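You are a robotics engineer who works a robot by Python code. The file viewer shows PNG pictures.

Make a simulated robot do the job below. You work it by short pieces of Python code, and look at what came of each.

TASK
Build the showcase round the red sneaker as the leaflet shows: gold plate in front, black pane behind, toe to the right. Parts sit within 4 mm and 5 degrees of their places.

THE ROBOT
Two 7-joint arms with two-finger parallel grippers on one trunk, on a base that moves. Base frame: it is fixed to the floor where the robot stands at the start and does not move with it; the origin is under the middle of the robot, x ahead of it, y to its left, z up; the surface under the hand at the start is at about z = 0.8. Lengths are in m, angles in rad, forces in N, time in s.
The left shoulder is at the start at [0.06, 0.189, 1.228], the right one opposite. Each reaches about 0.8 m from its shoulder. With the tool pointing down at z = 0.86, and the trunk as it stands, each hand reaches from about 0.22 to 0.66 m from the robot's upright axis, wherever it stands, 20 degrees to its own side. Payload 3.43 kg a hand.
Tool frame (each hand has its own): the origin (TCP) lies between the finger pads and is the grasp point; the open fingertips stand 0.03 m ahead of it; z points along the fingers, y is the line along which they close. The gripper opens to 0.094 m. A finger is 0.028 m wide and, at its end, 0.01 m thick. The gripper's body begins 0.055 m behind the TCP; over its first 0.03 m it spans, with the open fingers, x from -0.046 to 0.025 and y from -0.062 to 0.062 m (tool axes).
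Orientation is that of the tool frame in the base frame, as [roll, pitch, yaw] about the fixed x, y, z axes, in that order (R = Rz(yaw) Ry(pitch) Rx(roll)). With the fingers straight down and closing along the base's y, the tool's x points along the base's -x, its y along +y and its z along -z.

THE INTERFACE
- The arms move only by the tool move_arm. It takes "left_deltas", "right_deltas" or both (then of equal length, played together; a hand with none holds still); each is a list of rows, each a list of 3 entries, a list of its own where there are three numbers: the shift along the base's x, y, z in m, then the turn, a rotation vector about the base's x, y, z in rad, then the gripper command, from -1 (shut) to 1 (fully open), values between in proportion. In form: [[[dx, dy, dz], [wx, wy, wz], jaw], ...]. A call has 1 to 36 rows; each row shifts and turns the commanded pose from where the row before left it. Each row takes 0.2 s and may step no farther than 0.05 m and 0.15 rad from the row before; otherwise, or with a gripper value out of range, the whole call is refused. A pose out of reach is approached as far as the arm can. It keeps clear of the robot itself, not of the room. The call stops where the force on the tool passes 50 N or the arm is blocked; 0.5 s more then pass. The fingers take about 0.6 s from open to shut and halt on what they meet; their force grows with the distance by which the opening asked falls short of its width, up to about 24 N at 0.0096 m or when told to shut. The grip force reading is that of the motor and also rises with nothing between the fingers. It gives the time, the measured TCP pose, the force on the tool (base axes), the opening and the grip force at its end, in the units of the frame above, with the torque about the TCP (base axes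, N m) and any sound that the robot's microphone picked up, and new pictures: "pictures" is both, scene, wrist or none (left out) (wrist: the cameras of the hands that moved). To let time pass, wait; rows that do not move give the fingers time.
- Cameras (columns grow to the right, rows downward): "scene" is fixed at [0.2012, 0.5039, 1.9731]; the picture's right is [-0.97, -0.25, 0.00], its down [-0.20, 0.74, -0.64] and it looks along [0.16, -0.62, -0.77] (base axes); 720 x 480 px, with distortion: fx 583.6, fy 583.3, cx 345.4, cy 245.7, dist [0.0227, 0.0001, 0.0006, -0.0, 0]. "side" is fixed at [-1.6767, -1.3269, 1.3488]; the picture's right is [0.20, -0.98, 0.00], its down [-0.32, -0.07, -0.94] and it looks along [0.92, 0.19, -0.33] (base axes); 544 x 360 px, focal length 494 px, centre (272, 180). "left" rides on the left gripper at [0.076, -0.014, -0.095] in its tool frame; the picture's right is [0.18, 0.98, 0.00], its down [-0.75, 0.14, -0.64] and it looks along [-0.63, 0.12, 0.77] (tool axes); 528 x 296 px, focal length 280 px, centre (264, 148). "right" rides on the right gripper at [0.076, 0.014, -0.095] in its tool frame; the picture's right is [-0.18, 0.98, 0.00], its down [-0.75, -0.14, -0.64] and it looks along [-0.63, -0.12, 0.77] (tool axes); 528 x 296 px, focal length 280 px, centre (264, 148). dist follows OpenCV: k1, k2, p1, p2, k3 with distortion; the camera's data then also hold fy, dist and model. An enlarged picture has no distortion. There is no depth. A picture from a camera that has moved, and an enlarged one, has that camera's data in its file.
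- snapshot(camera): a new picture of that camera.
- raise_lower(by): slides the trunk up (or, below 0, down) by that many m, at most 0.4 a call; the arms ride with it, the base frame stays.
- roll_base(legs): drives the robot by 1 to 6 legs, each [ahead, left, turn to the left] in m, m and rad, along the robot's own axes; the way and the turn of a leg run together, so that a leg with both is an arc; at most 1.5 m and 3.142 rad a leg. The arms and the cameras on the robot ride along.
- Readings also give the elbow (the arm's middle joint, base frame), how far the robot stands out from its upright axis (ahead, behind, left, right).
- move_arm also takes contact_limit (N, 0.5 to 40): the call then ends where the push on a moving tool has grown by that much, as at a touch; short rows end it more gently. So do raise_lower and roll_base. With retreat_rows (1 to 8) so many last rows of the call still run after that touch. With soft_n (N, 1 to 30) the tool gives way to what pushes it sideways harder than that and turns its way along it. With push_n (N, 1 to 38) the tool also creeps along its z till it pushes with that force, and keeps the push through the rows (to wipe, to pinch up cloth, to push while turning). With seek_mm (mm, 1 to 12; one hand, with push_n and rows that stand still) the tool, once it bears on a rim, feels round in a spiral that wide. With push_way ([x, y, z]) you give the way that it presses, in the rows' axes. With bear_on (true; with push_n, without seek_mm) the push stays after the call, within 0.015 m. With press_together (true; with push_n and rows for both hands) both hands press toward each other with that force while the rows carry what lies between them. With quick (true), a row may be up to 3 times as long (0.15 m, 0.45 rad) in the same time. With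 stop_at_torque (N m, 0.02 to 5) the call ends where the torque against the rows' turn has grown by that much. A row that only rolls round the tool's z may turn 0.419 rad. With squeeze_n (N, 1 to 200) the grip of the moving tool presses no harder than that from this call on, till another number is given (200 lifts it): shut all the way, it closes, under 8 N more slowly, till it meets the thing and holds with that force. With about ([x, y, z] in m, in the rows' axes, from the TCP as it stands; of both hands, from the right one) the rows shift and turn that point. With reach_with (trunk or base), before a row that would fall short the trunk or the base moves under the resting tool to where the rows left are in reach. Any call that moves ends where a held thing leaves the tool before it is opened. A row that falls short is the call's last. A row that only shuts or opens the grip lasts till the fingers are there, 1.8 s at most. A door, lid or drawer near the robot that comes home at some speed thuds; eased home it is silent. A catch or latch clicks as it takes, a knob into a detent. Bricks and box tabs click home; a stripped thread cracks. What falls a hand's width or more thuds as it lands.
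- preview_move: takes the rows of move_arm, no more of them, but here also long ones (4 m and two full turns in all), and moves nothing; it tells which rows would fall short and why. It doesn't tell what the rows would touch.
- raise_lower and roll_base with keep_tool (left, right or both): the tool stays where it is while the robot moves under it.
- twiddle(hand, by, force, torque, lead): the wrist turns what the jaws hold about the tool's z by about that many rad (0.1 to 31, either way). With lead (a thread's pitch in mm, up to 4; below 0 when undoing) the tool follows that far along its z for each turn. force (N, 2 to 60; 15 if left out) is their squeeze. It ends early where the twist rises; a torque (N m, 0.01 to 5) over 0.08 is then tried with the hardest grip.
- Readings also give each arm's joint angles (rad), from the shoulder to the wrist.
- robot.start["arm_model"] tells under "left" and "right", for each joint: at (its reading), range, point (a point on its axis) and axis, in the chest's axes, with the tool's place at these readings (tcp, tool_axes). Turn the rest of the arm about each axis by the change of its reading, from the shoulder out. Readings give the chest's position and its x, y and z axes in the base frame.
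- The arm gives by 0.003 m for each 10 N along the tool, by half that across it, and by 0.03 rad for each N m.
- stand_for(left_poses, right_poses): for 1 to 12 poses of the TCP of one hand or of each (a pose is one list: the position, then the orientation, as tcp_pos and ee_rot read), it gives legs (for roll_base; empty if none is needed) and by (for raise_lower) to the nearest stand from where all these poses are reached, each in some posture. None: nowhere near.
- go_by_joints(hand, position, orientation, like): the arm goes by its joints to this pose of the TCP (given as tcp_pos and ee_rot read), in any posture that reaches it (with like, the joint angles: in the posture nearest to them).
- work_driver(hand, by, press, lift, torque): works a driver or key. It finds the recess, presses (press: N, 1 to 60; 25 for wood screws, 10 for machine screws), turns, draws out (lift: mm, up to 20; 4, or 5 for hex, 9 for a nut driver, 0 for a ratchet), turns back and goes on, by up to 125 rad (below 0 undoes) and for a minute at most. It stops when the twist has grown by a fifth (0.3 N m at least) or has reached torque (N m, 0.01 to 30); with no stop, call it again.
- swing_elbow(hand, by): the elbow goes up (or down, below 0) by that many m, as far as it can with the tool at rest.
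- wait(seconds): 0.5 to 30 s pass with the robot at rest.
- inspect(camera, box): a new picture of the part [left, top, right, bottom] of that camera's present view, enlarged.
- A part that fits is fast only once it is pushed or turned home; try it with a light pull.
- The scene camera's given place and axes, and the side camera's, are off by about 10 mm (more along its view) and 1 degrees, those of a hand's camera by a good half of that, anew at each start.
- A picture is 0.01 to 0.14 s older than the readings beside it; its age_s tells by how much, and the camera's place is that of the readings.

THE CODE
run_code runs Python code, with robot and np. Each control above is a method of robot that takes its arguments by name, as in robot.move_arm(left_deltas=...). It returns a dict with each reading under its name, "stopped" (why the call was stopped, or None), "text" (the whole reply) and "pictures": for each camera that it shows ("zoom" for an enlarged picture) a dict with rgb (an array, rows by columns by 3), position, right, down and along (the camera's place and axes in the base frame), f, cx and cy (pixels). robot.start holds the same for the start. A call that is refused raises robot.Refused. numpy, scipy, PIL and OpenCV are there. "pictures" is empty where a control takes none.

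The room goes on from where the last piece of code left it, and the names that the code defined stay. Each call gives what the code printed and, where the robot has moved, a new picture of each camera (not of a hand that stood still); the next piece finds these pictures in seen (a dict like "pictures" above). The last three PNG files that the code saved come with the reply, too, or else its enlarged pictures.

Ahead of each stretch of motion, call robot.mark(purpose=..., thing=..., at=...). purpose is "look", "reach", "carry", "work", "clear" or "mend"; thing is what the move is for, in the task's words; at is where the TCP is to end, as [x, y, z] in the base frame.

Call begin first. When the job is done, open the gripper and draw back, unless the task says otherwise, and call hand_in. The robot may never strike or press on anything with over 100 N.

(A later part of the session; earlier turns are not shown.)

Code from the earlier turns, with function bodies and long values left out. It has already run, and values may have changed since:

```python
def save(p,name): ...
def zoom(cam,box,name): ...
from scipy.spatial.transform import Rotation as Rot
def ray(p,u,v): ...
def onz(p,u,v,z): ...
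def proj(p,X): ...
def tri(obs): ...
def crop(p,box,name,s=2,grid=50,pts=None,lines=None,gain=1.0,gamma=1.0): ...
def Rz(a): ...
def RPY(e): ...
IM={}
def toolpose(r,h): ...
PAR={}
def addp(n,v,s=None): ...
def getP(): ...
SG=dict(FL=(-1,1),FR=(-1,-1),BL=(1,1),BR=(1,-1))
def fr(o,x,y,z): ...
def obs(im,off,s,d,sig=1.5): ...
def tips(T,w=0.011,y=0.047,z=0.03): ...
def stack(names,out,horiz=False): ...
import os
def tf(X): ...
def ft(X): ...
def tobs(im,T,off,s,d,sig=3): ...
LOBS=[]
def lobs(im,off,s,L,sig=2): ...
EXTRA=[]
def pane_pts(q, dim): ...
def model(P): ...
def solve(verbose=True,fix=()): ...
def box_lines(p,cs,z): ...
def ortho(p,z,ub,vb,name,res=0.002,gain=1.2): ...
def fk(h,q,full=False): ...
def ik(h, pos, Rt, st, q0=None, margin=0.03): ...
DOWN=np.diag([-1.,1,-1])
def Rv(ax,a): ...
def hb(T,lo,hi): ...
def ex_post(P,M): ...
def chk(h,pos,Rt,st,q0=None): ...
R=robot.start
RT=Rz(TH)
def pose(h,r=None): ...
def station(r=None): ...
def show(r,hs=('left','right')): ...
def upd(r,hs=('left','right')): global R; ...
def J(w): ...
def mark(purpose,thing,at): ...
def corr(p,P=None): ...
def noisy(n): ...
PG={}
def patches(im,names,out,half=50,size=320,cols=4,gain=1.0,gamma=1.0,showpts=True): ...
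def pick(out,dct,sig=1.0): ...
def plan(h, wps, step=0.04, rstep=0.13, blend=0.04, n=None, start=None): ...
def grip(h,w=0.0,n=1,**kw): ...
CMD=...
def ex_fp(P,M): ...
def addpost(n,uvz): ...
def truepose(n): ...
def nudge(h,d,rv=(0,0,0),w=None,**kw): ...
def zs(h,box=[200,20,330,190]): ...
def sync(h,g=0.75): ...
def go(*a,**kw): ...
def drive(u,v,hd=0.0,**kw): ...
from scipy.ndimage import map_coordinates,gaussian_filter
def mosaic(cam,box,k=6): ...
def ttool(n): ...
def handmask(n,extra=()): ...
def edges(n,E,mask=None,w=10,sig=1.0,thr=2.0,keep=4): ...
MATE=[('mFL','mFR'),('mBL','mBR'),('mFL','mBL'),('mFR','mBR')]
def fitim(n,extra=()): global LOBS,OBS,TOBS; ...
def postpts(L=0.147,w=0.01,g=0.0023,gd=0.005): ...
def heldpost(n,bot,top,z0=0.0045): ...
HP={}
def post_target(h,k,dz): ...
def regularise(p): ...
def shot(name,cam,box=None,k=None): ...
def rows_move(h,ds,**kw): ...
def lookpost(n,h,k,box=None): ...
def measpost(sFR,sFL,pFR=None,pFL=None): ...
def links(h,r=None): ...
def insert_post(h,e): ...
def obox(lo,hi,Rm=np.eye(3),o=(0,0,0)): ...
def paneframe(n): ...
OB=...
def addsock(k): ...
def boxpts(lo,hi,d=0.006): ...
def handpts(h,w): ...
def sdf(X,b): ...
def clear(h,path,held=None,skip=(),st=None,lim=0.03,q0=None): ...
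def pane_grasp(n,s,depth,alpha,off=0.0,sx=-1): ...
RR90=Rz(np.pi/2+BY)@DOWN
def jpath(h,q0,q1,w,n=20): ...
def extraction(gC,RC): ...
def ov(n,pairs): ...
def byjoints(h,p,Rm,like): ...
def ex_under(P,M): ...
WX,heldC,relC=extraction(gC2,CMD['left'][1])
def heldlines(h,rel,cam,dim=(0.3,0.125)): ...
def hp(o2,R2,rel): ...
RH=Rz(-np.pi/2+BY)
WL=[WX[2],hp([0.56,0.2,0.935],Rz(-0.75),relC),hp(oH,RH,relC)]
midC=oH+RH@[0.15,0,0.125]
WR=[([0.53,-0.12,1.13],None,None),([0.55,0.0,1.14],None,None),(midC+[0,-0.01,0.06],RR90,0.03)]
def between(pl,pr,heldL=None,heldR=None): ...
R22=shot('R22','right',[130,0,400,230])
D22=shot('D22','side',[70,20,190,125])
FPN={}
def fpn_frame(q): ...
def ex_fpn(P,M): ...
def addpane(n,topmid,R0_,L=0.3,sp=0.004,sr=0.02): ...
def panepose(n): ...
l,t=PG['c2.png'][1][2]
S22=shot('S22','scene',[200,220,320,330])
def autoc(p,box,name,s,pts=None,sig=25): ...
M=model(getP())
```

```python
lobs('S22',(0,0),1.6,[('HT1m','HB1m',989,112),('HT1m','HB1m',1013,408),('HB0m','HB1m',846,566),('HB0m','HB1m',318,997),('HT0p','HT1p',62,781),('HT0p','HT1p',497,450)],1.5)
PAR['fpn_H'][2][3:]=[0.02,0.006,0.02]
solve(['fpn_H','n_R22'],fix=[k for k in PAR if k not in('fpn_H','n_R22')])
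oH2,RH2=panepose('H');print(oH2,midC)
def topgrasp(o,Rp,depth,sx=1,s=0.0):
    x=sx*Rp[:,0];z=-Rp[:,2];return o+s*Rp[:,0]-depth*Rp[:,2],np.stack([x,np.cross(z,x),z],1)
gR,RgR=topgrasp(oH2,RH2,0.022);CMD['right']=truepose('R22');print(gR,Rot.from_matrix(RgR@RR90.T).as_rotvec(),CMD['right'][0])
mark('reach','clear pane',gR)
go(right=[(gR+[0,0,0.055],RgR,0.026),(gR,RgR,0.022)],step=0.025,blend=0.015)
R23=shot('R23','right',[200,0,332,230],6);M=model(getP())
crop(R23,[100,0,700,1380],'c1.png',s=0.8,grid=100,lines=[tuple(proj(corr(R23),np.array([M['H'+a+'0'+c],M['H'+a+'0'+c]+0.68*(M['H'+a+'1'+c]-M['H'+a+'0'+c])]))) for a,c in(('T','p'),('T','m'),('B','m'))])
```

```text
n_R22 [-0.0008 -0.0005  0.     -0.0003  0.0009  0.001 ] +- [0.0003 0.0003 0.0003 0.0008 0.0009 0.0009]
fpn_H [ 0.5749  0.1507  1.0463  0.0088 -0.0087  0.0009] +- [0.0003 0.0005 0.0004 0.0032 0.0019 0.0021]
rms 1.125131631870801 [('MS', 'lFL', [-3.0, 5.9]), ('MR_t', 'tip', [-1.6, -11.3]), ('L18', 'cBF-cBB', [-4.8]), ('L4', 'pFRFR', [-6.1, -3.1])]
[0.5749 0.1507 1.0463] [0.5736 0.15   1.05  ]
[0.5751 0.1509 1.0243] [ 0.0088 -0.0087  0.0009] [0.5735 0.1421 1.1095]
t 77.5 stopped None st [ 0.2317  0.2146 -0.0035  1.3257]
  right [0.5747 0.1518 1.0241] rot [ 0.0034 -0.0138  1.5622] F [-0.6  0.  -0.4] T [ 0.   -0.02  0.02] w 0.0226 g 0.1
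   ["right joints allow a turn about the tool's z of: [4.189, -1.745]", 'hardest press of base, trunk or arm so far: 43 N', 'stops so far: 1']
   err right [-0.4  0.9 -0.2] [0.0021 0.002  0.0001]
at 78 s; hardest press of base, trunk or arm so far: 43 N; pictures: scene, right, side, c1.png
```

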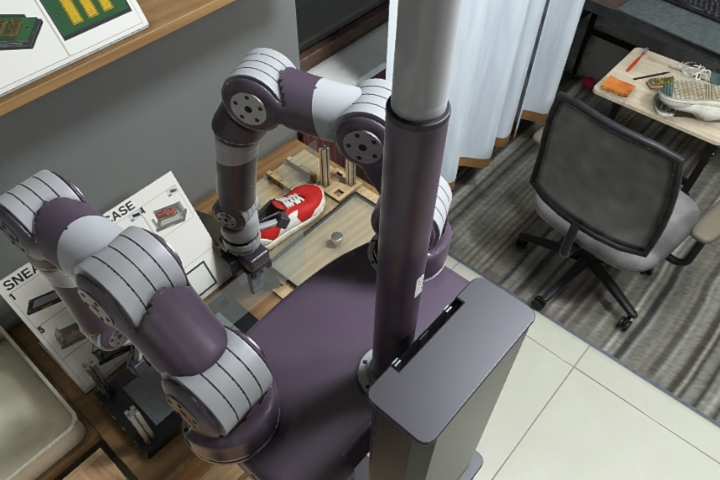

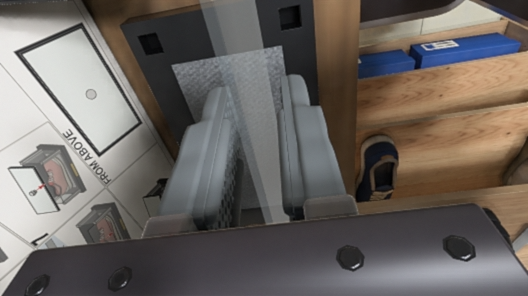

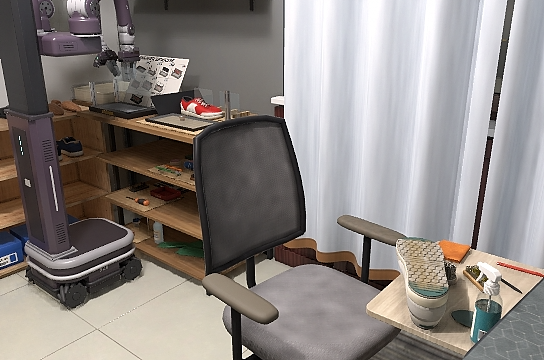

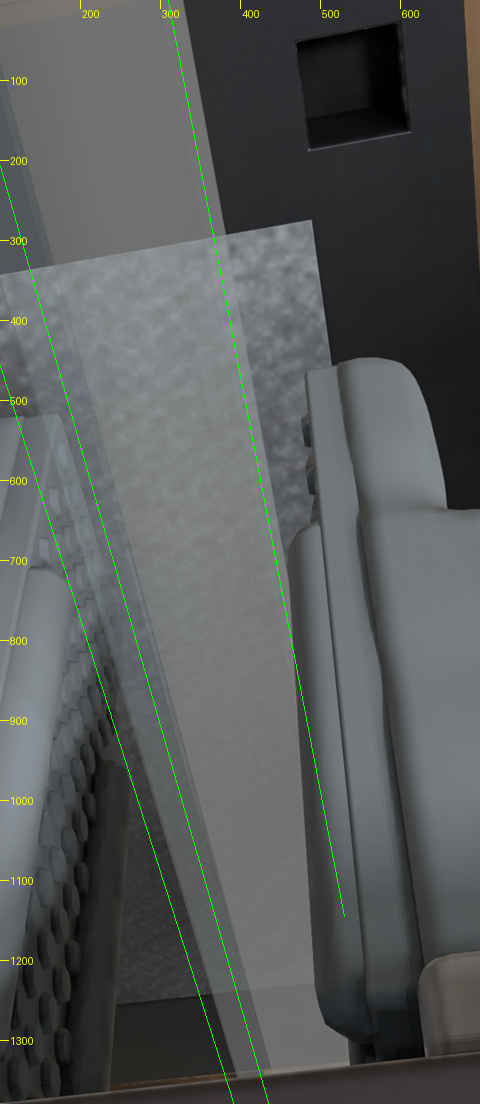

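```python
nudge('right',[-0.001,0,0],w=0.0,hold=2)
show(R)
if 0.006<R['right_width']<0.009 and R['right_grasp_force']>20:
    mark('clear','clear pane',pose('left')[0])
    grip('left',0.03);show(R)
```

```text
t 78.7 stopped None st [ 0.2315  0.2145 -0.0035  1.3257]
  right [0.5741 0.1493 1.0248] rot [ 0.0026 -0.0115  1.5632] F [0.4 0.7 0.1] T [ 0.29  0.03 -0.03] w 0.0072 g 24.0
   ["right joints allow a turn about the tool's z of: [4.189, -1.745]", 'hardest press of base, trunk or arm so far: 43 N', 'stops so far: 1']
   err right [ 0.4 -2.3  0.6] [-0.0011  0.0018  0.0011]
t 78.7 stopped None st [ 0.2315  0.2145 -0.0035  1.3257]
  left [0.5757 0.2816 1.0277] rot [-0.6214 -0.6188 -1.493 ] F [-0.  -1.3 -1.6] T [-0.03 -0.04  0.02] w 0.0074 g 24.1
  right [0.5741 0.1493 1.0248] rot [ 0.0026 -0.0115  1.5632] F [0.4 0.7 0.1] T [ 0.29  0.03 -0.03] w 0.0072 g 24.0
   ["right joints allow a turn about the tool's z of: [4.189, -1.745]", 'hardest press of base, trunk or arm so far: 43 N', 'stops so far: 1']
t 79.3 stopped None st [ 0.2316  0.2144 -0.0035  1.3257]
  left [0.5771 0.2814 1.0262] rot [-0.62   -0.609  -1.4922] F [-1.1  0.4  0.4] T [-0.01 -0.   -0.01] w 0.0298 g 0.2
   ["left joints allow a turn about the tool's z of: [3.316, -3.142]", 'hardest press of base, trunk or arm so far: 43 N', 'stops so far: 1']
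t 79.3 stopped None st [ 0.2316  0.2144 -0.0035  1.3257]
  left [0.5771 0.2814 1.0262] rot [-0.62   -0.609  -1.4922] F [-1.1  0.4  0.4] T [-0.01 -0.   -0.01] w 0.0298 g 0.2
  right [0.574  0.149  1.0244] rot [ 0.0034 -0.0107  1.5632] F [ 0.5 -0.8  0.3] T [ 0.   -0.02  0.01] w 0.0072 g 24.4
   ["left joints allow a turn about the tool's z of: [3.316, -3.142]", 'hardest press of base, trunk or arm so far: 43 N', 'stops so far: 1']
at 79 s; hardest press of base, trunk or arm so far: 43 N; pictures: scene, right, left, side
```

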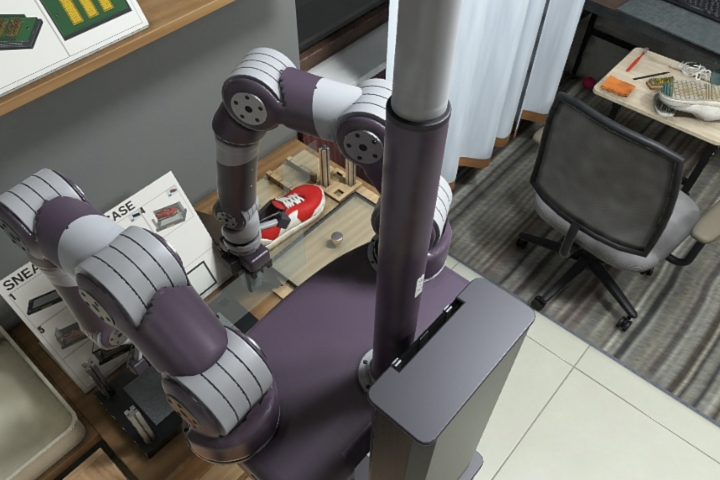

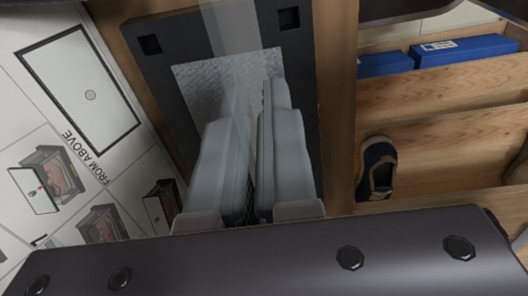

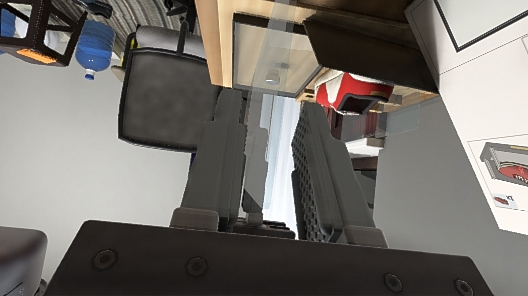

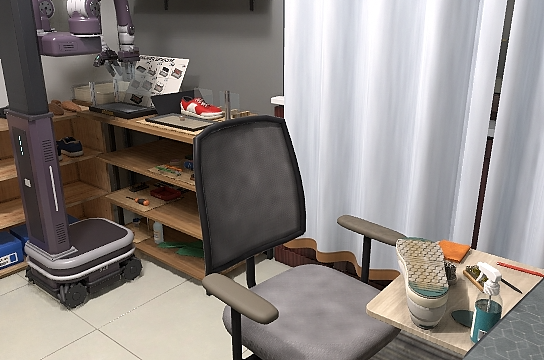

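```python
OB.pop('C')
CMD['left']=pose('left');pl,Rl=CMD['left']
heldR=(boxpts([-0.15,-0.0015,-0.022],[0.15,0.0015,0.103],0.005))
WL=[(pl-0.05*Rl[:,2]+[0,0,0.02],None,0.034)]
WR=[([0.535,-0.10,1.03],RR90,None)]
pp=go(left=WL,right=WR,preview=True,step=0.035)
ql=clear('left',pp['left'][1]);clear('right',[(a,b,0.007) for a,b,c in pp['right'][1]],heldR)
st=station();R2=(0.262,-0.27)
hov=np.array([0.7426-R2[0]+st[0],-0.34-R2[1]+st[1],1.04]);print(hov)
qh,e,er=ik('left',hov,DOWN,st,[-0.5,1.1,0.3,1.0,0,0.75,0.5]);print(qh.round(2),e)
jp=jpath('left',ql[-1],qh,0.034);clear('left',jp,lim=0.08);print(np.array([a[0] for a in jp[::3]]))
between(jp,[pp['right'][1][-1]]*len(jp),None,heldR)
```

```text
9 every row is in reach
left ik err 0.0 mm q end [ 0.2   0.59  0.54  1.96 -1.83 -0.8   0.07] {}
right ik err 0.0 mm q end [ 0.47  0.31  0.91  1.8  -0.    0.12 -2.03] {}
[0.7122 0.1444 1.04  ]
[-0.55  0.98  0.29  1.17  0.    0.7   0.55] 9.318125665656417e-09
left ik err 0.0 mm q end [-0.55  1.08  0.08  1.31  0.    0.68  0.55] {'hand/leaflet': (53, 12)}
[[0.5776 0.3167 1.0816]
 [0.6587 0.3238 1.0526]
 [0.7227 0.325  1.0404]
 [0.7628 0.3142 1.0374]
 [0.7765 0.2864 1.0367]
 [0.7643 0.2385 1.0358]
 [0.7287 0.1707 1.0376]]
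gap between hands [236, 241, 249, 260, 273, 284, 286, 287, 289, 290, 288, 281, 270, 257, 236, 210, 184, 158, 135, 117]
at 79 s; hardest press of base, trunk or arm so far: 43 N; pictures: scene, side
```

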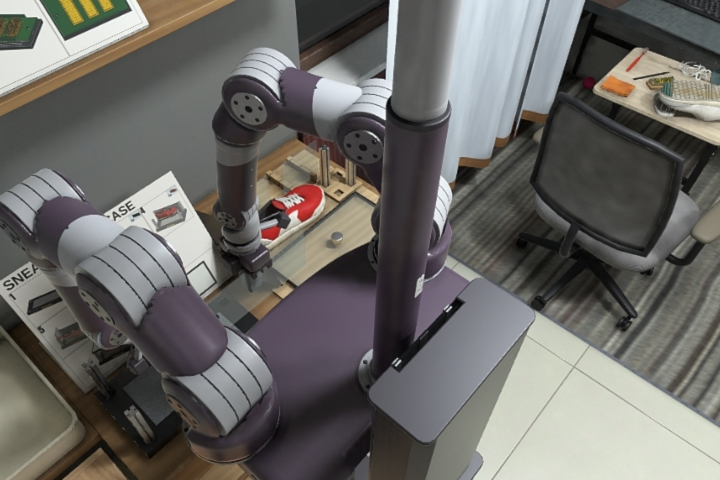

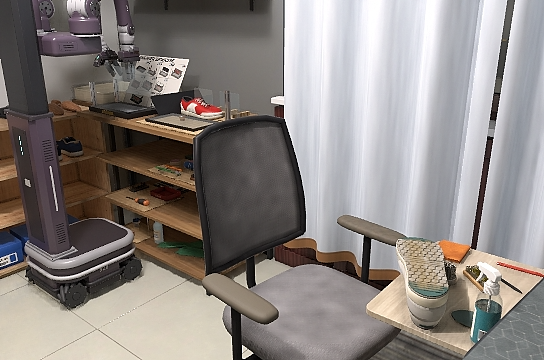

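```python
mark('clear','clear pane',WL[-1][0])
r=go(left=WL,right=WR,step=0.035)
if not r['stopped']:
    mark('reach','post',[0.7426,-0.34,1.04])
    r=byjoints('left',hov,DOWN,qh)
    if not r['stopped']:
        L24=shot('L24','left',[0,0,528,230])
        drive(*R2)
        L25=shot('L25','left',[130,0,528,230]);M=model(getP())
        crop(L25,[0,0,1592,920],'c1.png',s=0.8,grid=100,pts=proj(corr(L25),np.array([M['p'+a+b] for a in('FR','BL') for b in SG])))
        crop(L24,[0,0,1400,920],'c2.png',s=0.9,grid=100,pts=proj(corr(L24),np.array([M['k'+a] for a in('BF','BB','TB','TF')]+[M['sBR'+b] for b in SG])),gain=1.3,gamma=0.8)
```

```text
t 82.1 stopped None st [ 0.2308  0.2131 -0.0035  1.3258]
  left [0.5765 0.3179 1.0819] rot [-0.6207 -0.6093 -1.489 ] F [0.4 0.  0.2] T [0.   0.   0.01] w 0.0331 g 0.1
  right [ 0.5332 -0.0992  1.0311] rot [-0.0013 -0.0012  1.5562] F [ 0.6 -0.5 -1.5] T [ 0.02 -0.04  0.  ] w 0.0072 g 24.5
   ["left joints allow a turn about the tool's z of: [3.491, -2.967]", "right joints allow a turn about the tool's z of: [6.283, -0.873]", 'hardest press of base, trunk or arm so far: 43 N', 'stops so far: 1']
   err left [-1.   1.2  0.3] [-0.001   0.0014  0.0026]
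   err right [-1.8  0.8  1.1] [-0.     -0.0016 -0.0049]
t 85.1 stopped None st [ 0.2308  0.2126 -0.0035  1.3254]
  left [0.7124 0.1451 1.0393] rot [ 0.0046 -0.     -0.002 ] F [0.  0.8 0.3] T [-0.02 -0.03  0.01] w 0.0331 g 0.0
   ['hardest press of base, trunk or arm so far: 43 N', 'stops so far: 1']
[-0.546, 1.11, -0.016, 1.389, -0.007, 0.658, 0.553]
leg [ 0.032  -0.4825] 0.003527567015636446
t 88.3 stopped None st [ 0.2639 -0.2681  0.0054  1.3252]
  left [ 0.7456 -0.3304  1.0409] rot [-0.0016  0.001   0.008 ] F [ 0.1 -0.7  0.5] T [-0.01  0.02  0.02] w 0.0331 g 0.0
  right [ 0.5692 -0.5787  1.0308] rot [-0.0036 -0.002   1.5672] F [ 0.1  1.2 -1.3] T [-0.01 -0.03 -0.02] w 0.0072 g 24.0
   ['hardest press of base, trunk or arm so far: 43 N', 'stops so far: 1']
at 88 s; hardest press of base, trunk or arm so far: 43 N; pictures: scene, right, left, side, c1.png, c2.png
```

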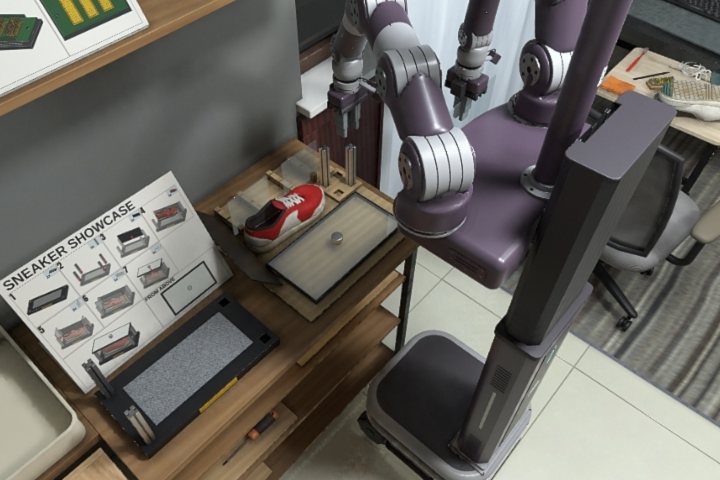

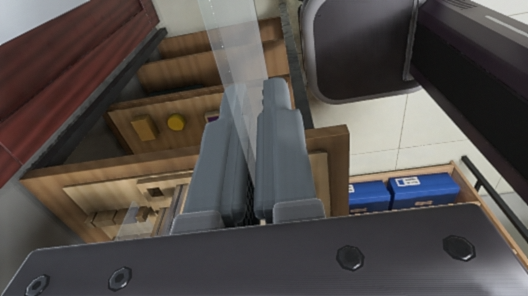

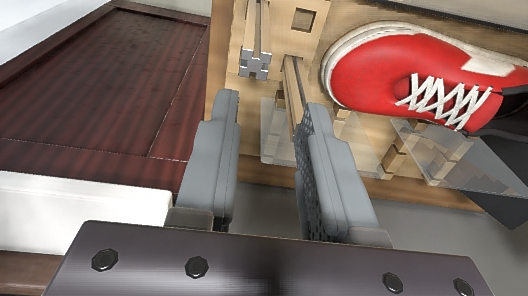

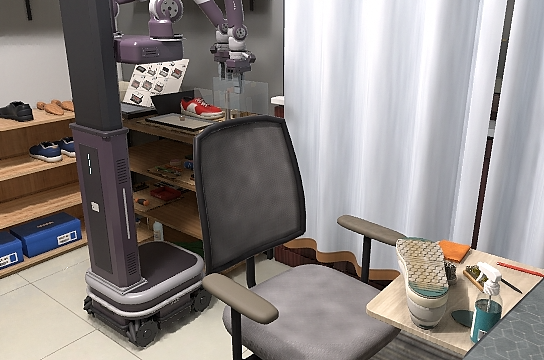

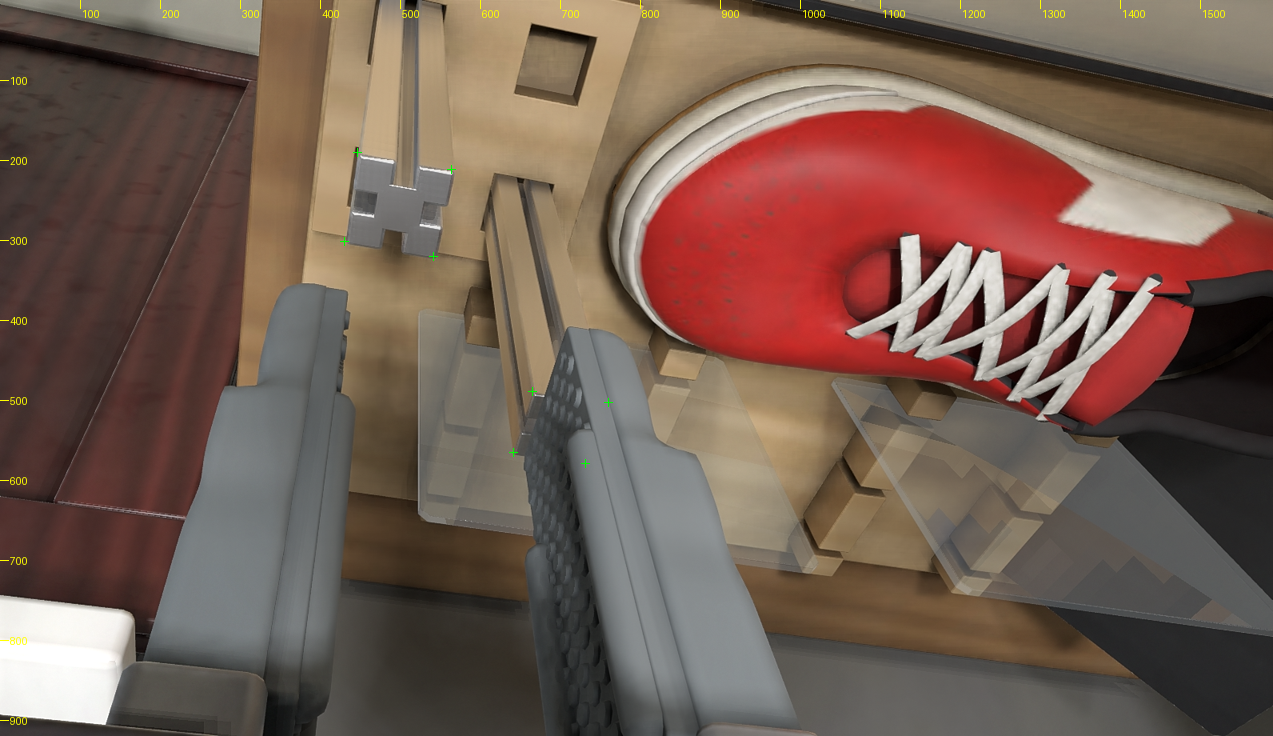

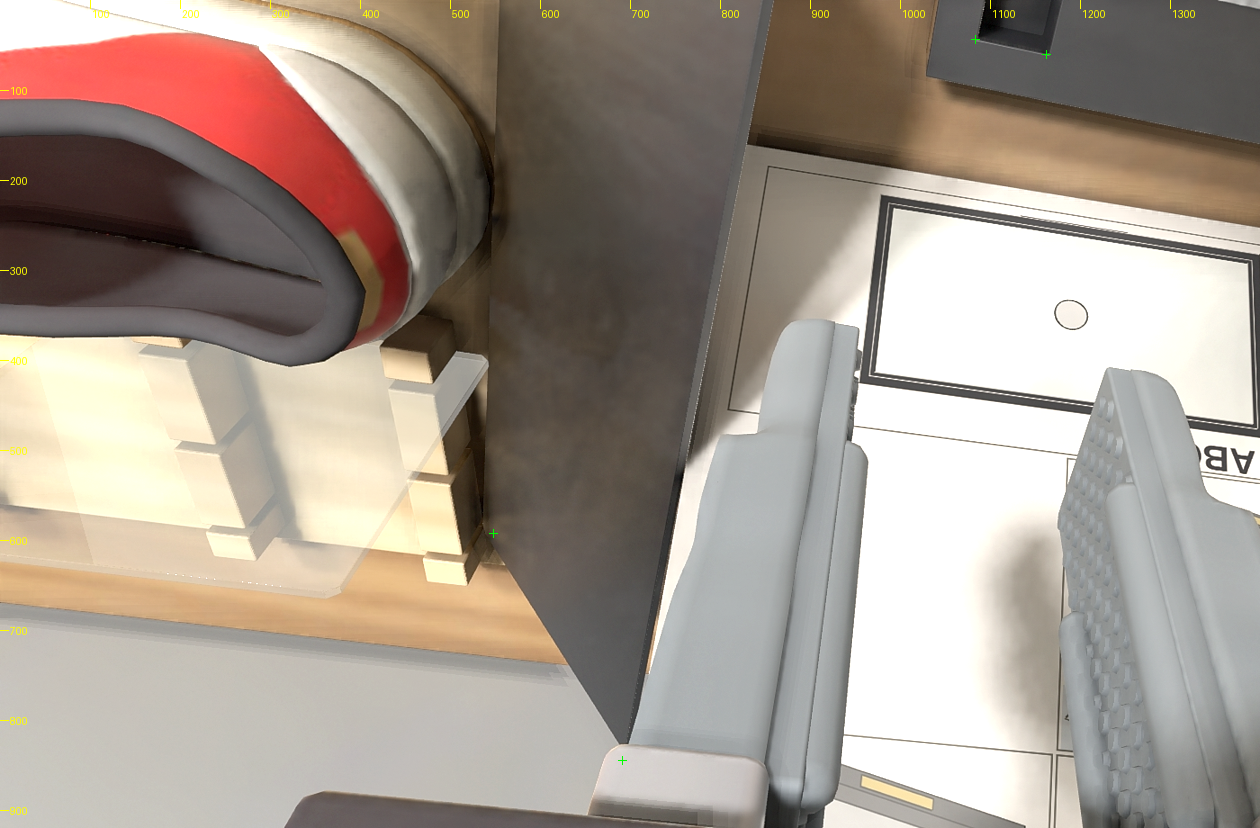

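```python
S25=shot('S25','scene',[70,130,370,470])
obs('L25',(0,0),0.8,dict(pFRFR=(360,155),pFRFL=(453,170),pFRBL=(436,257),pFRBR=(347,243)),1.5);fitim('L25')
CMD['left']=truepose('L25');M=model(getP())
def pickpost(h,k):
    p=tf(M['p'+k]);tg=np.array([p[0],p[1],0.9582]);Rq=Rz(0.003)@DOWN
    mark('reach','post',tg)
    return tg,Rq
tg,Rq=pickpost('left','FR')
go(left=[(tg+[0,0,0.04],Rq,0.036),(tg,Rq,0.036)],step=0.025,blend=0.015)
e=tg-CMD['left'][0];print(e)
if np.abs(e).max()<0.004: nudge('left',e,w=0.0,hold=2)
save(zs('left'),'c1.png')
```

```text
n_L25 [-0.0004 -0.0003 -0.     -0.0001  0.0001 -0.0001] +- [0.0002 0.0002 0.0005 0.001  0.001  0.001 ]
rms 1.0276976773540587 []
t 89.8 stopped None st [ 0.2639 -0.2708  0.0053  1.3245]
  left [ 0.7413 -0.3418  0.9582] rot [0.0026 0.004  0.004 ] F [0.5 0.3 0.8] T [-0.01 -0.03  0.  ] w 0.0356 g 0.0
   ["left joints allow a turn about the tool's z of: [3.491, -2.443]", 'hardest press of base, trunk or arm so far: 43 N', 'stops so far: 1']
   err left [-0.9 -2.  -0. ] [0.0026 0.004  0.001 ]
[0.0007 0.0015 0.    ]
t 91.2 stopped None st [ 0.264  -0.2707  0.0053  1.3245]
  left [ 0.7424 -0.3411  0.9579] rot [0.0026 0.002  0.002 ] F [-0.  -1.  -0.1] T [ 0.04  0.03 -0.04] w 0.0197 g 23.7
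   ["left joints allow a turn about the tool's z of: [3.491, -2.443]", 'hardest press of base, trunk or arm so far: 43 N', 'stops so far: 1']
   err left [ 0.1 -1.2 -0.3] [ 0.001  -0.0004 -0.0013]
at 91 s; hardest press of base, trunk or arm so far: 43 N; pictures: scene, left, side, c1.png
```

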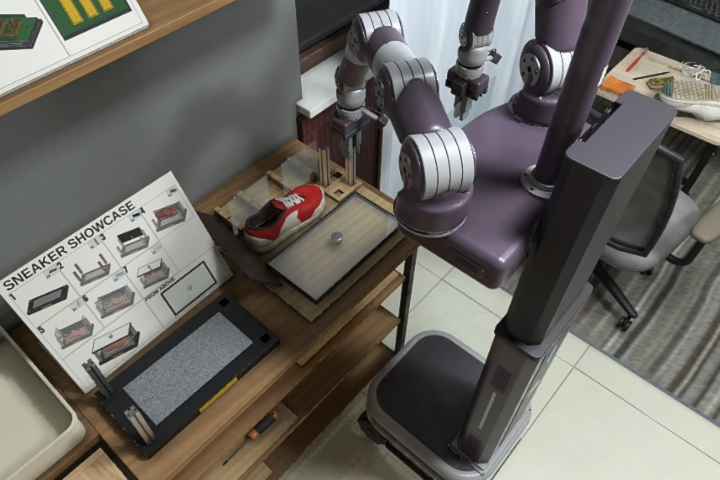

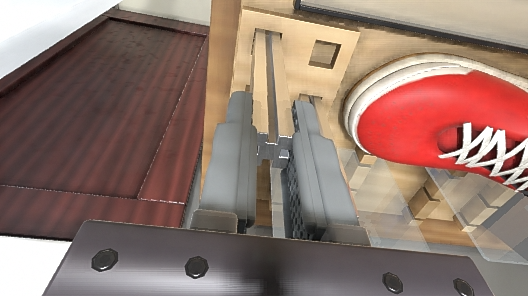

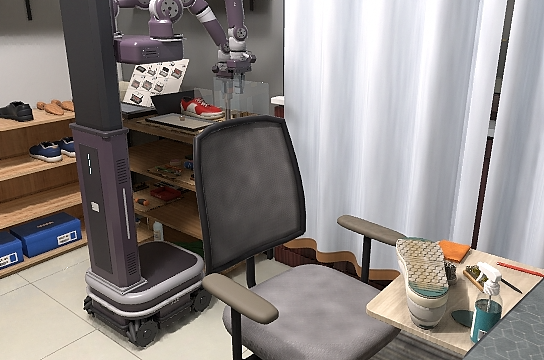

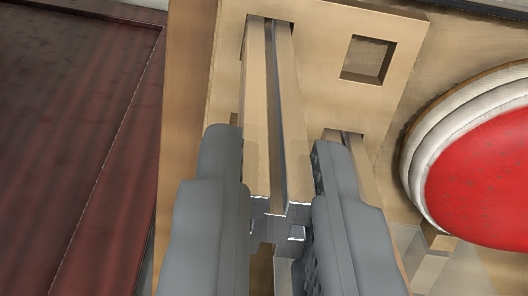

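```python
OB.pop('hFR');HP['left']=(np.array([0.0003,0,-0.152]),np.eye(3))
heldP=boxpts([-0.01,-0.01,0.005],[0.01,0.01,0.152],0.005)
tg,Rg=post_target('left','BR',0.004);p=CMD['left'][0]
WL=[(p+[0,0,0.05],None,None),([0.67,-0.29,1.03],None,None),([0.585,-0.03,1.03],None,None),([0.59,0.15,1.02],Rg,None),(tg+[-0.005,0,0.02],Rg,None),(tg,Rg,None)]
pp=go(left=WL,preview=True,step=0.035,blend=0.04);clear('left',[(a,b,0.02) for a,b,c in pp['left'][1]],heldP)
mark('carry','post',tg-[0,0,0.024])
go(left=WL,step=0.035,blend=0.04)
lookpost('L26','left','BR')
```

```text
22 every row is in reach
left ik err 0.0 mm q end [ 0.57  1.03  0.27  1.41 -0.    0.44 -0.58] {'held/base': (4, 21), 'held/holder': (8, 0), 'held/board': (19, 0), 'held/lid': (22, 0), 'held/table': (25, 0)}
t 96.7 stopped None st [ 0.2644 -0.2689  0.0053  1.3266]
  left [0.6944 0.1603 0.9807] rot [ 0.0026 -0.001  -0.007 ] F [ 0.3 -0.8 -0.8] T [0.02 0.   0.04] w 0.0193 g 23.8
   ["left joints allow a turn about the tool's z of: [2.443, -3.491]", 'hardest press of base, trunk or arm so far: 43 N', 'stops so far: 1']
   err left [ 0.5 -1.4  0. ] [ 0.0026 -0.001   0.0027]
L26 [('mBL-mBR', 7, 2.2), ('mFR-mBR', 12, -2.8)]
bottom - socket mm (by readings) [ 0.1 -0.4  3.4]
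at 97 s; hardest press of base, trunk or arm so far: 43 N; pictures: scene, left, side, c1.png
```

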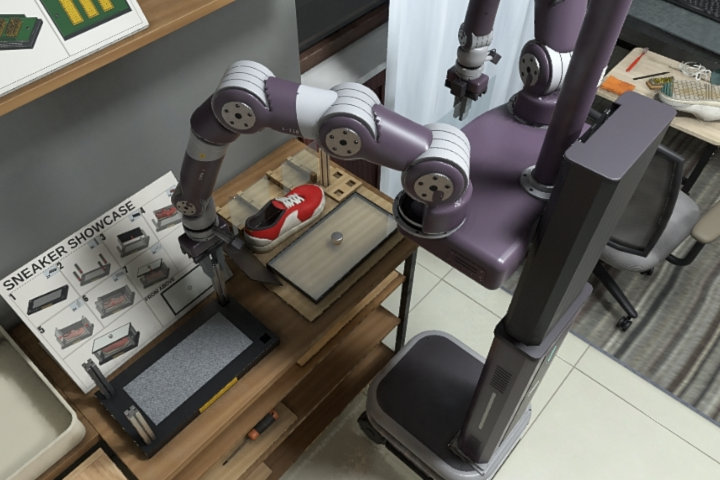

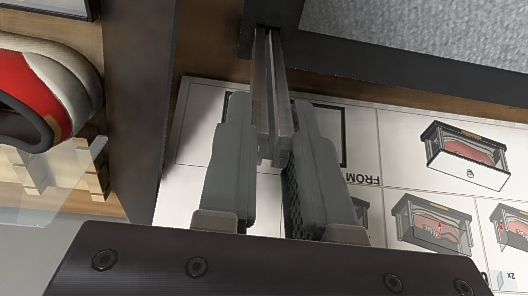

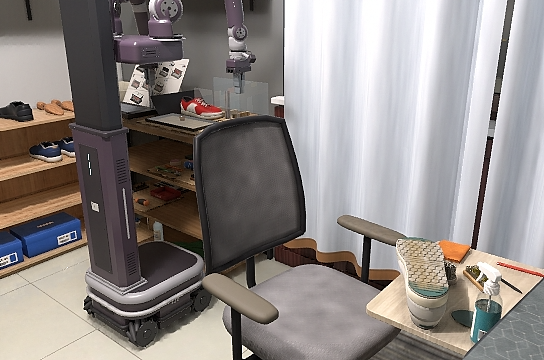

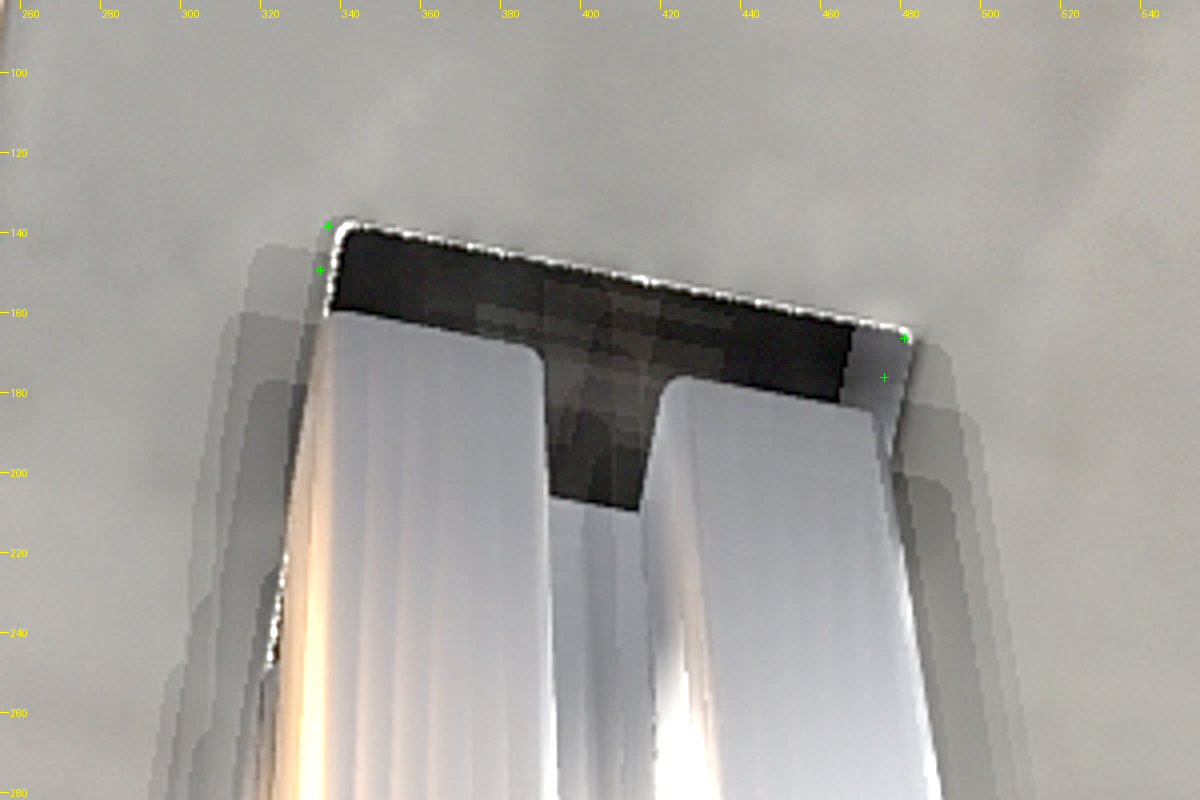

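```python
L27=shot('L27','left',[200,0,332,190],6)
crop(L27,[250,100,650,1100],'a.png',s=1.0,gain=1.5,gamma=0.8);crop(IM['L10'],[250,100,650,1100],'b.png',s=1.0);stack(['a.png','b.png'],'c2.png',True);os.remove('a.png');os.remove('b.png')
S27=shot('S27','scene',[195,255,255,320]);M=model(getP())
crop(S27,[60,140,300,360],'c3.png',s=4,grid=20,gain=1.7,gamma=0.7,pts=proj(corr(S27),np.array([M['sBR'+k] for k in SG])))
```

```text
at 97 s; hardest press of base, trunk or arm so far: 43 N; pictures: c2.png, c3.png
```

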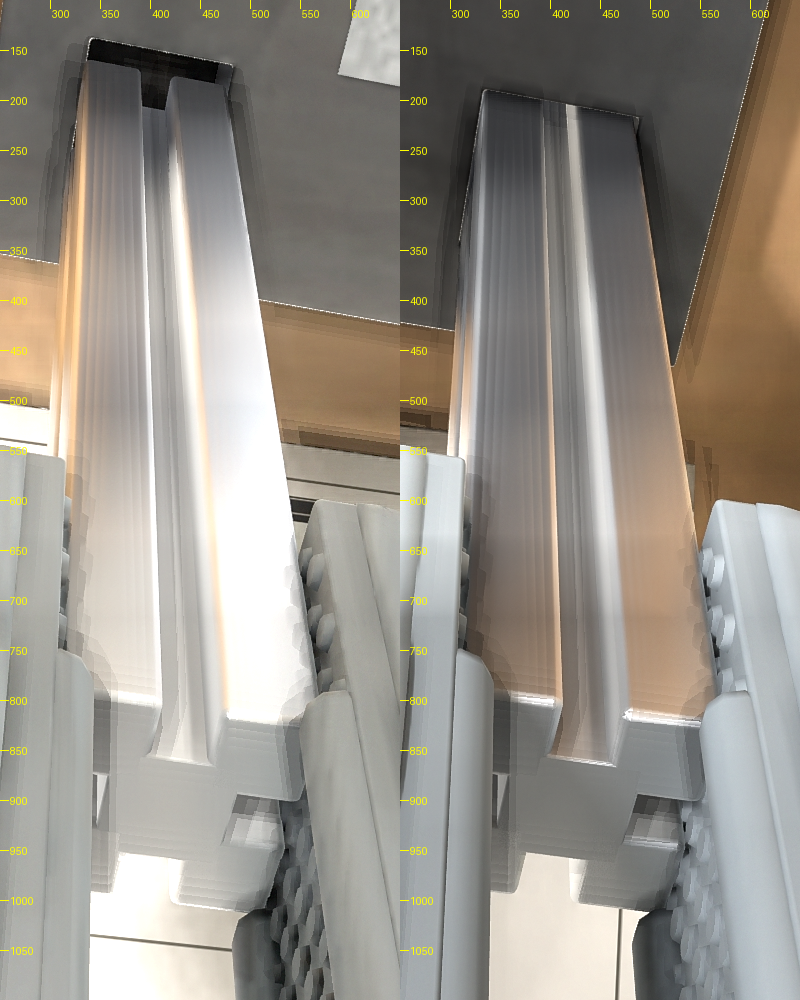

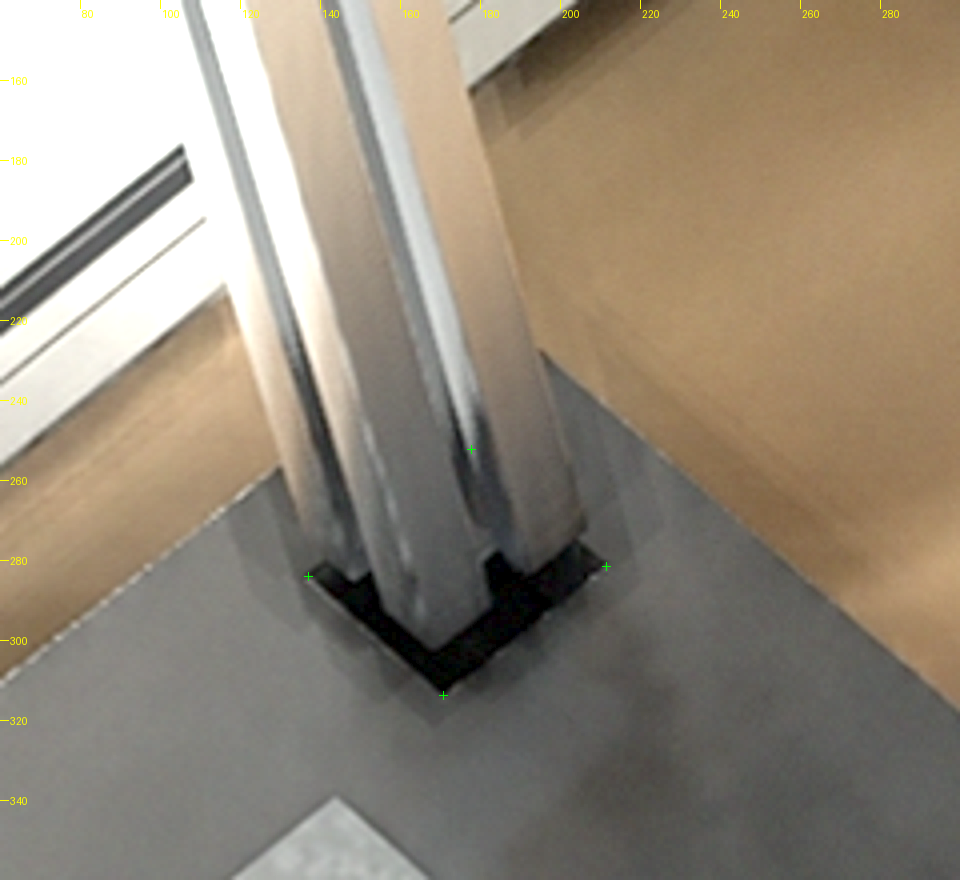

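```python
e=measpost((338,221),(913,331),(320,306),(877,412))
zb=insert_post('left',e)
```

```text
n_L26 [ 0.0001 -0.0004 -0.0001 -0.0002 -0.0001 -0.0001] +- [0.0002 0.0002 0.0004 0.001  0.001  0.0009]
rms 0.33442231326305255 []
post edge len 0.019832471387974827 yaw err 0.001845089931979951
bottom - socket mm [ 1.62 -0.72  3.34]
t 99.0 stopped stopped in row 7 (left hand): the force on the tool changed by as much as was asked; the commanded pose now lies on the row's line, as far along as the tool got st [ 0.2644 -0.2689  0.0053  1.3265]
  left [0.6933 0.1616 0.9554] rot [ 0.0006  0.001  -0.005 ] F [-0.2  0.6 -0.2] T [0.08 0.06 0.  ] w 0.0193 g 23.9
   ["left joints allow a turn about the tool's z of: [2.443, -3.491]", 'hardest press of base, trunk or arm so far: 43 N', 'stops so far: 1', "stopped in row 7 (left hand): the force on the tool changed by as much as was asked; the commanded pose now lies on the row's line, as far along as the tool got"]
bottom z 0.8033999999999999
at 99 s; hardest press of base, trunk or arm so far: 43 N; pictures: scene, left, side
```

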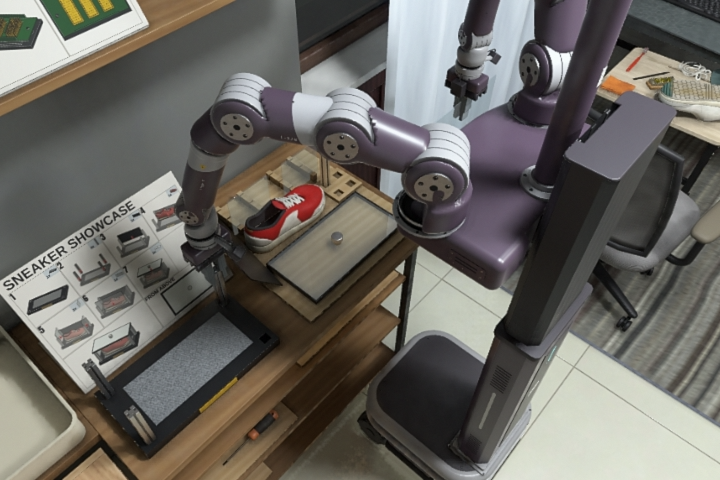

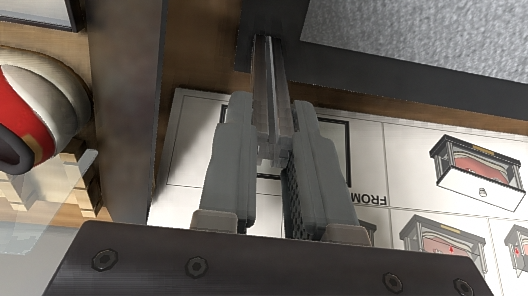

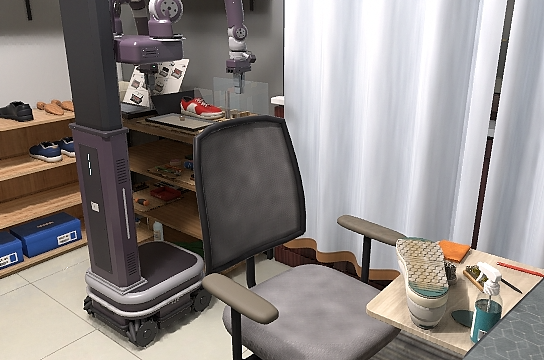

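```python
addsock('BR')
mark('clear','post',pose('left')[0]+[0,0,0.06])
grip('left',0.038)
L28=shot('L28','left',[0,0,400,230])
CMD['left']=truepose('L28');p=CMD['left'][0]
tg,Rq=pickpost('left','BL')
WL=[(p+[0,0,0.06],None,None),(tg+[-0.005,0.03,0.06],Rq,None),(tg+[0,0,0.04],Rq,0.036)]
pp=go(left=WL,preview=True,blend=0.03);clear('left',pp['left'][1])
go(left=WL,blend=0.03)
L29=shot('L29','left',[130,0,528,200]);M=model(getP())
patches('L29',['pBL'],'c1.png',half=130,size=780,cols=1)
```

```text
t 99.6 stopped None st [ 0.2643 -0.2689  0.0053  1.3266]
  left [0.6921 0.1622 0.9558] rot [-0.0066 -0.005  -0.007 ] F [-0.5  0.4  0.4] T [ 0.02  0.02 -0.01] w 0.0374 g 0.1
   ["left joints allow a turn about the tool's z of: [2.443, -3.491]", 'hardest press of base, trunk or arm so far: 43 N', 'stops so far: 1']
15 every row is in reach
left ik err 0.0 mm q end [-0.43  1.28  0.    1.16 -0.    0.71  0.42] {'hand/postBR': (8, 0), 'hand/hBL': (17, 14)}
t 104.0 stopped None st [ 0.265  -0.2704  0.0053  1.3255]
  left [ 0.793  -0.2915  1.0002] rot [0.0066 0.     0.    ] F [ 0.3  0.5 -0.3] T [-0.01 -0.03 -0.01] w 0.0364 g 0.1
   ["left joints allow a turn about the tool's z of: [3.316, -2.443]", 'hardest press of base, trunk or arm so far: 43 N', 'stops so far: 1']
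   err left [ 0.7 -1.8  2. ] [ 0.0066  0.     -0.003 ]
at 104 s; hardest press of base, trunk or arm so far: 43 N; pictures: scene, left, side, c1.png
```

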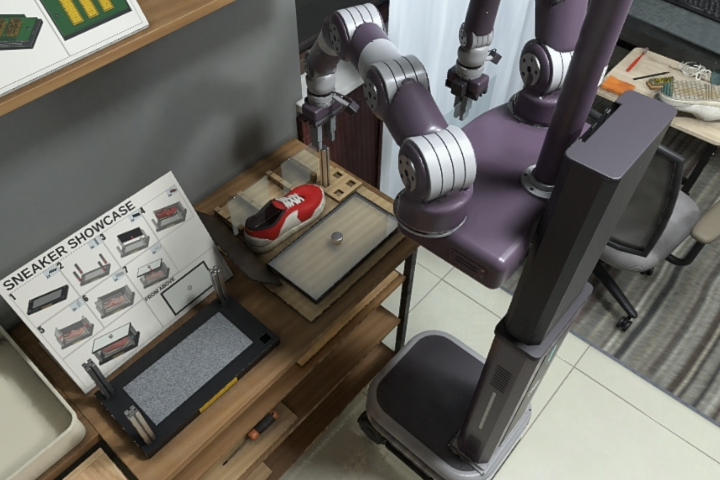

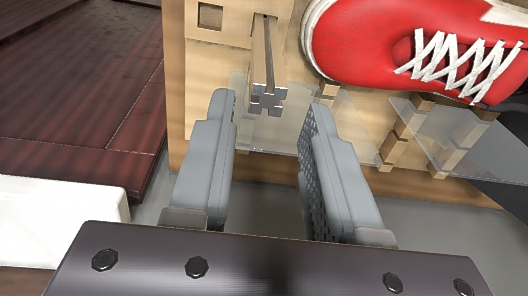

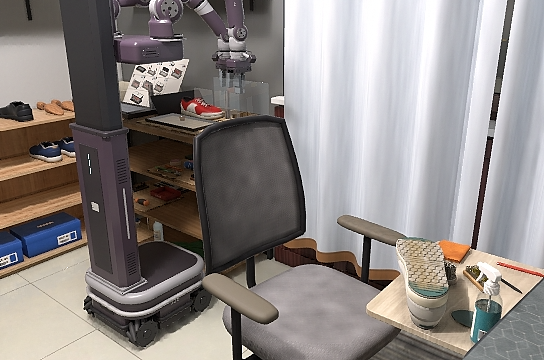

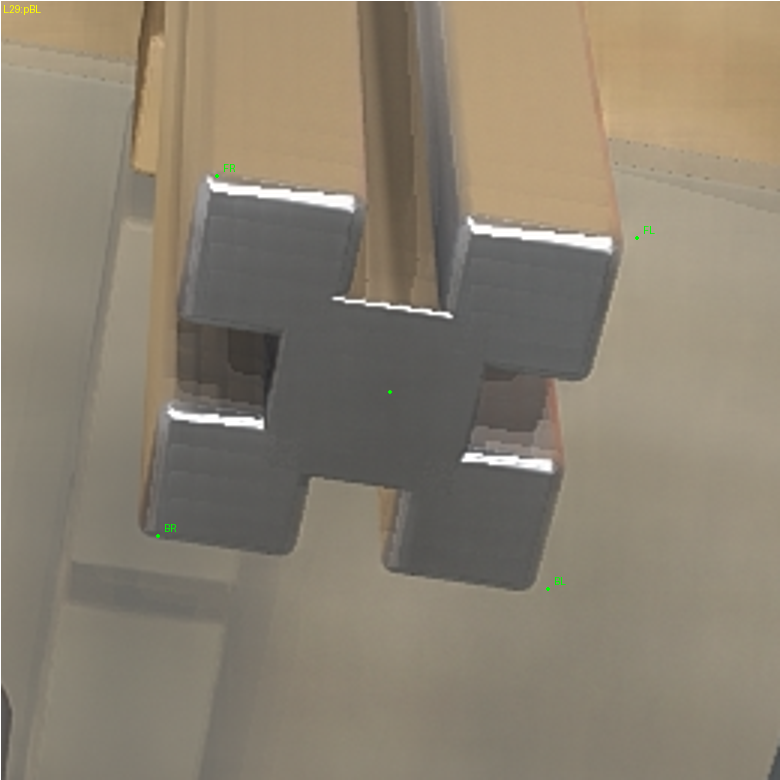

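```python
pick('c1.png',dict(pBLFR=(203,178),pBLFL=(622,240),pBLBL=(531,592),pBLBR=(141,536)),1.5);fitim('L29')
CMD['left']=truepose('L29')
go(left=[(tg+[0,0,0.025],Rq,0.036),(tg,Rq,0.034)],step=0.02,blend=0.01)
e=tg-CMD['left'][0];print(e)
assert np.abs(e).max()<0.004
nudge('left',e,w=0.0,hold=2)
assert 0.0185<R['left_width']<0.0205
OB.pop('hBL');HP['left']=(np.array([0.001,0,-0.152]),np.eye(3))
tg,Rg=post_target('left','FR',0.004);p=CMD['left'][0]
WL=[(p+[0,0,0.055],None,None),([0.70,-0.28,1.03],None,None),([0.56,-0.05,1.03],None,None),(tg+[0,-0.02,0.03],Rg,None),(tg,Rg,None)]
pp=go(left=WL,preview=True,step=0.035,blend=0.04);clear('left',[(a,b,0.02) for a,b,c in pp['left'][1]],heldP)
```

```text
n_L29 [ 0.0001  0.0007 -0.      0.0001 -0.      0.0001] +- [0.0003 0.0001 0.0004 0.001  0.001  0.001 ]
rms 0.5529041032061264 []
t 105.2 stopped None st [ 0.2651 -0.2704  0.0053  1.3255]
  left [ 0.792  -0.2892  0.958 ] rot [ 0.0046 -0.001   0.001 ] F [ 0.  -0.1  0.6] T [-0.01 -0.    0.03] w 0.034 g 0.1
   ["left joints allow a turn about the tool's z of: [3.316, -2.443]", 'hardest press of base, trunk or arm so far: 43 N', 'stops so far: 1']
   err left [-0.2  0.5 -0.2] [ 0.0046 -0.001  -0.002 ]
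[ 0.0002 -0.0004  0.0002]
t 106.3 stopped None st [ 0.265  -0.2703  0.0053  1.3255]
  left [ 0.7918 -0.2896  0.9578] rot [ 0.0026 -0.003   0.001 ] F [-0.3 -0.7  0. ] T [0.06 0.02 0.01] w 0.0194 g 23.8
   ["left joints allow a turn about the tool's z of: [3.316, -2.443]", 'hardest press of base, trunk or arm so far: 43 N', 'stops so far: 1']
   err left [-0.5  0.2 -0.4] [-0.0002 -0.0024 -0.0014]
20 every row is in reach
left ik err 0.0 mm q end [ 0.82  0.89  0.3   1.9  -0.03  0.06 -0.8 ] {'held/base': (4, 19), 'held/shoeB': (8, 2.5), 'held/holder': (8, 0), 'held/board': (19, 0), 'held/table': (25, 0), 'held/rack': (28, 0)}
at 106 s; hardest press of base, trunk or arm so far: 43 N; pictures: scene, left, side
```

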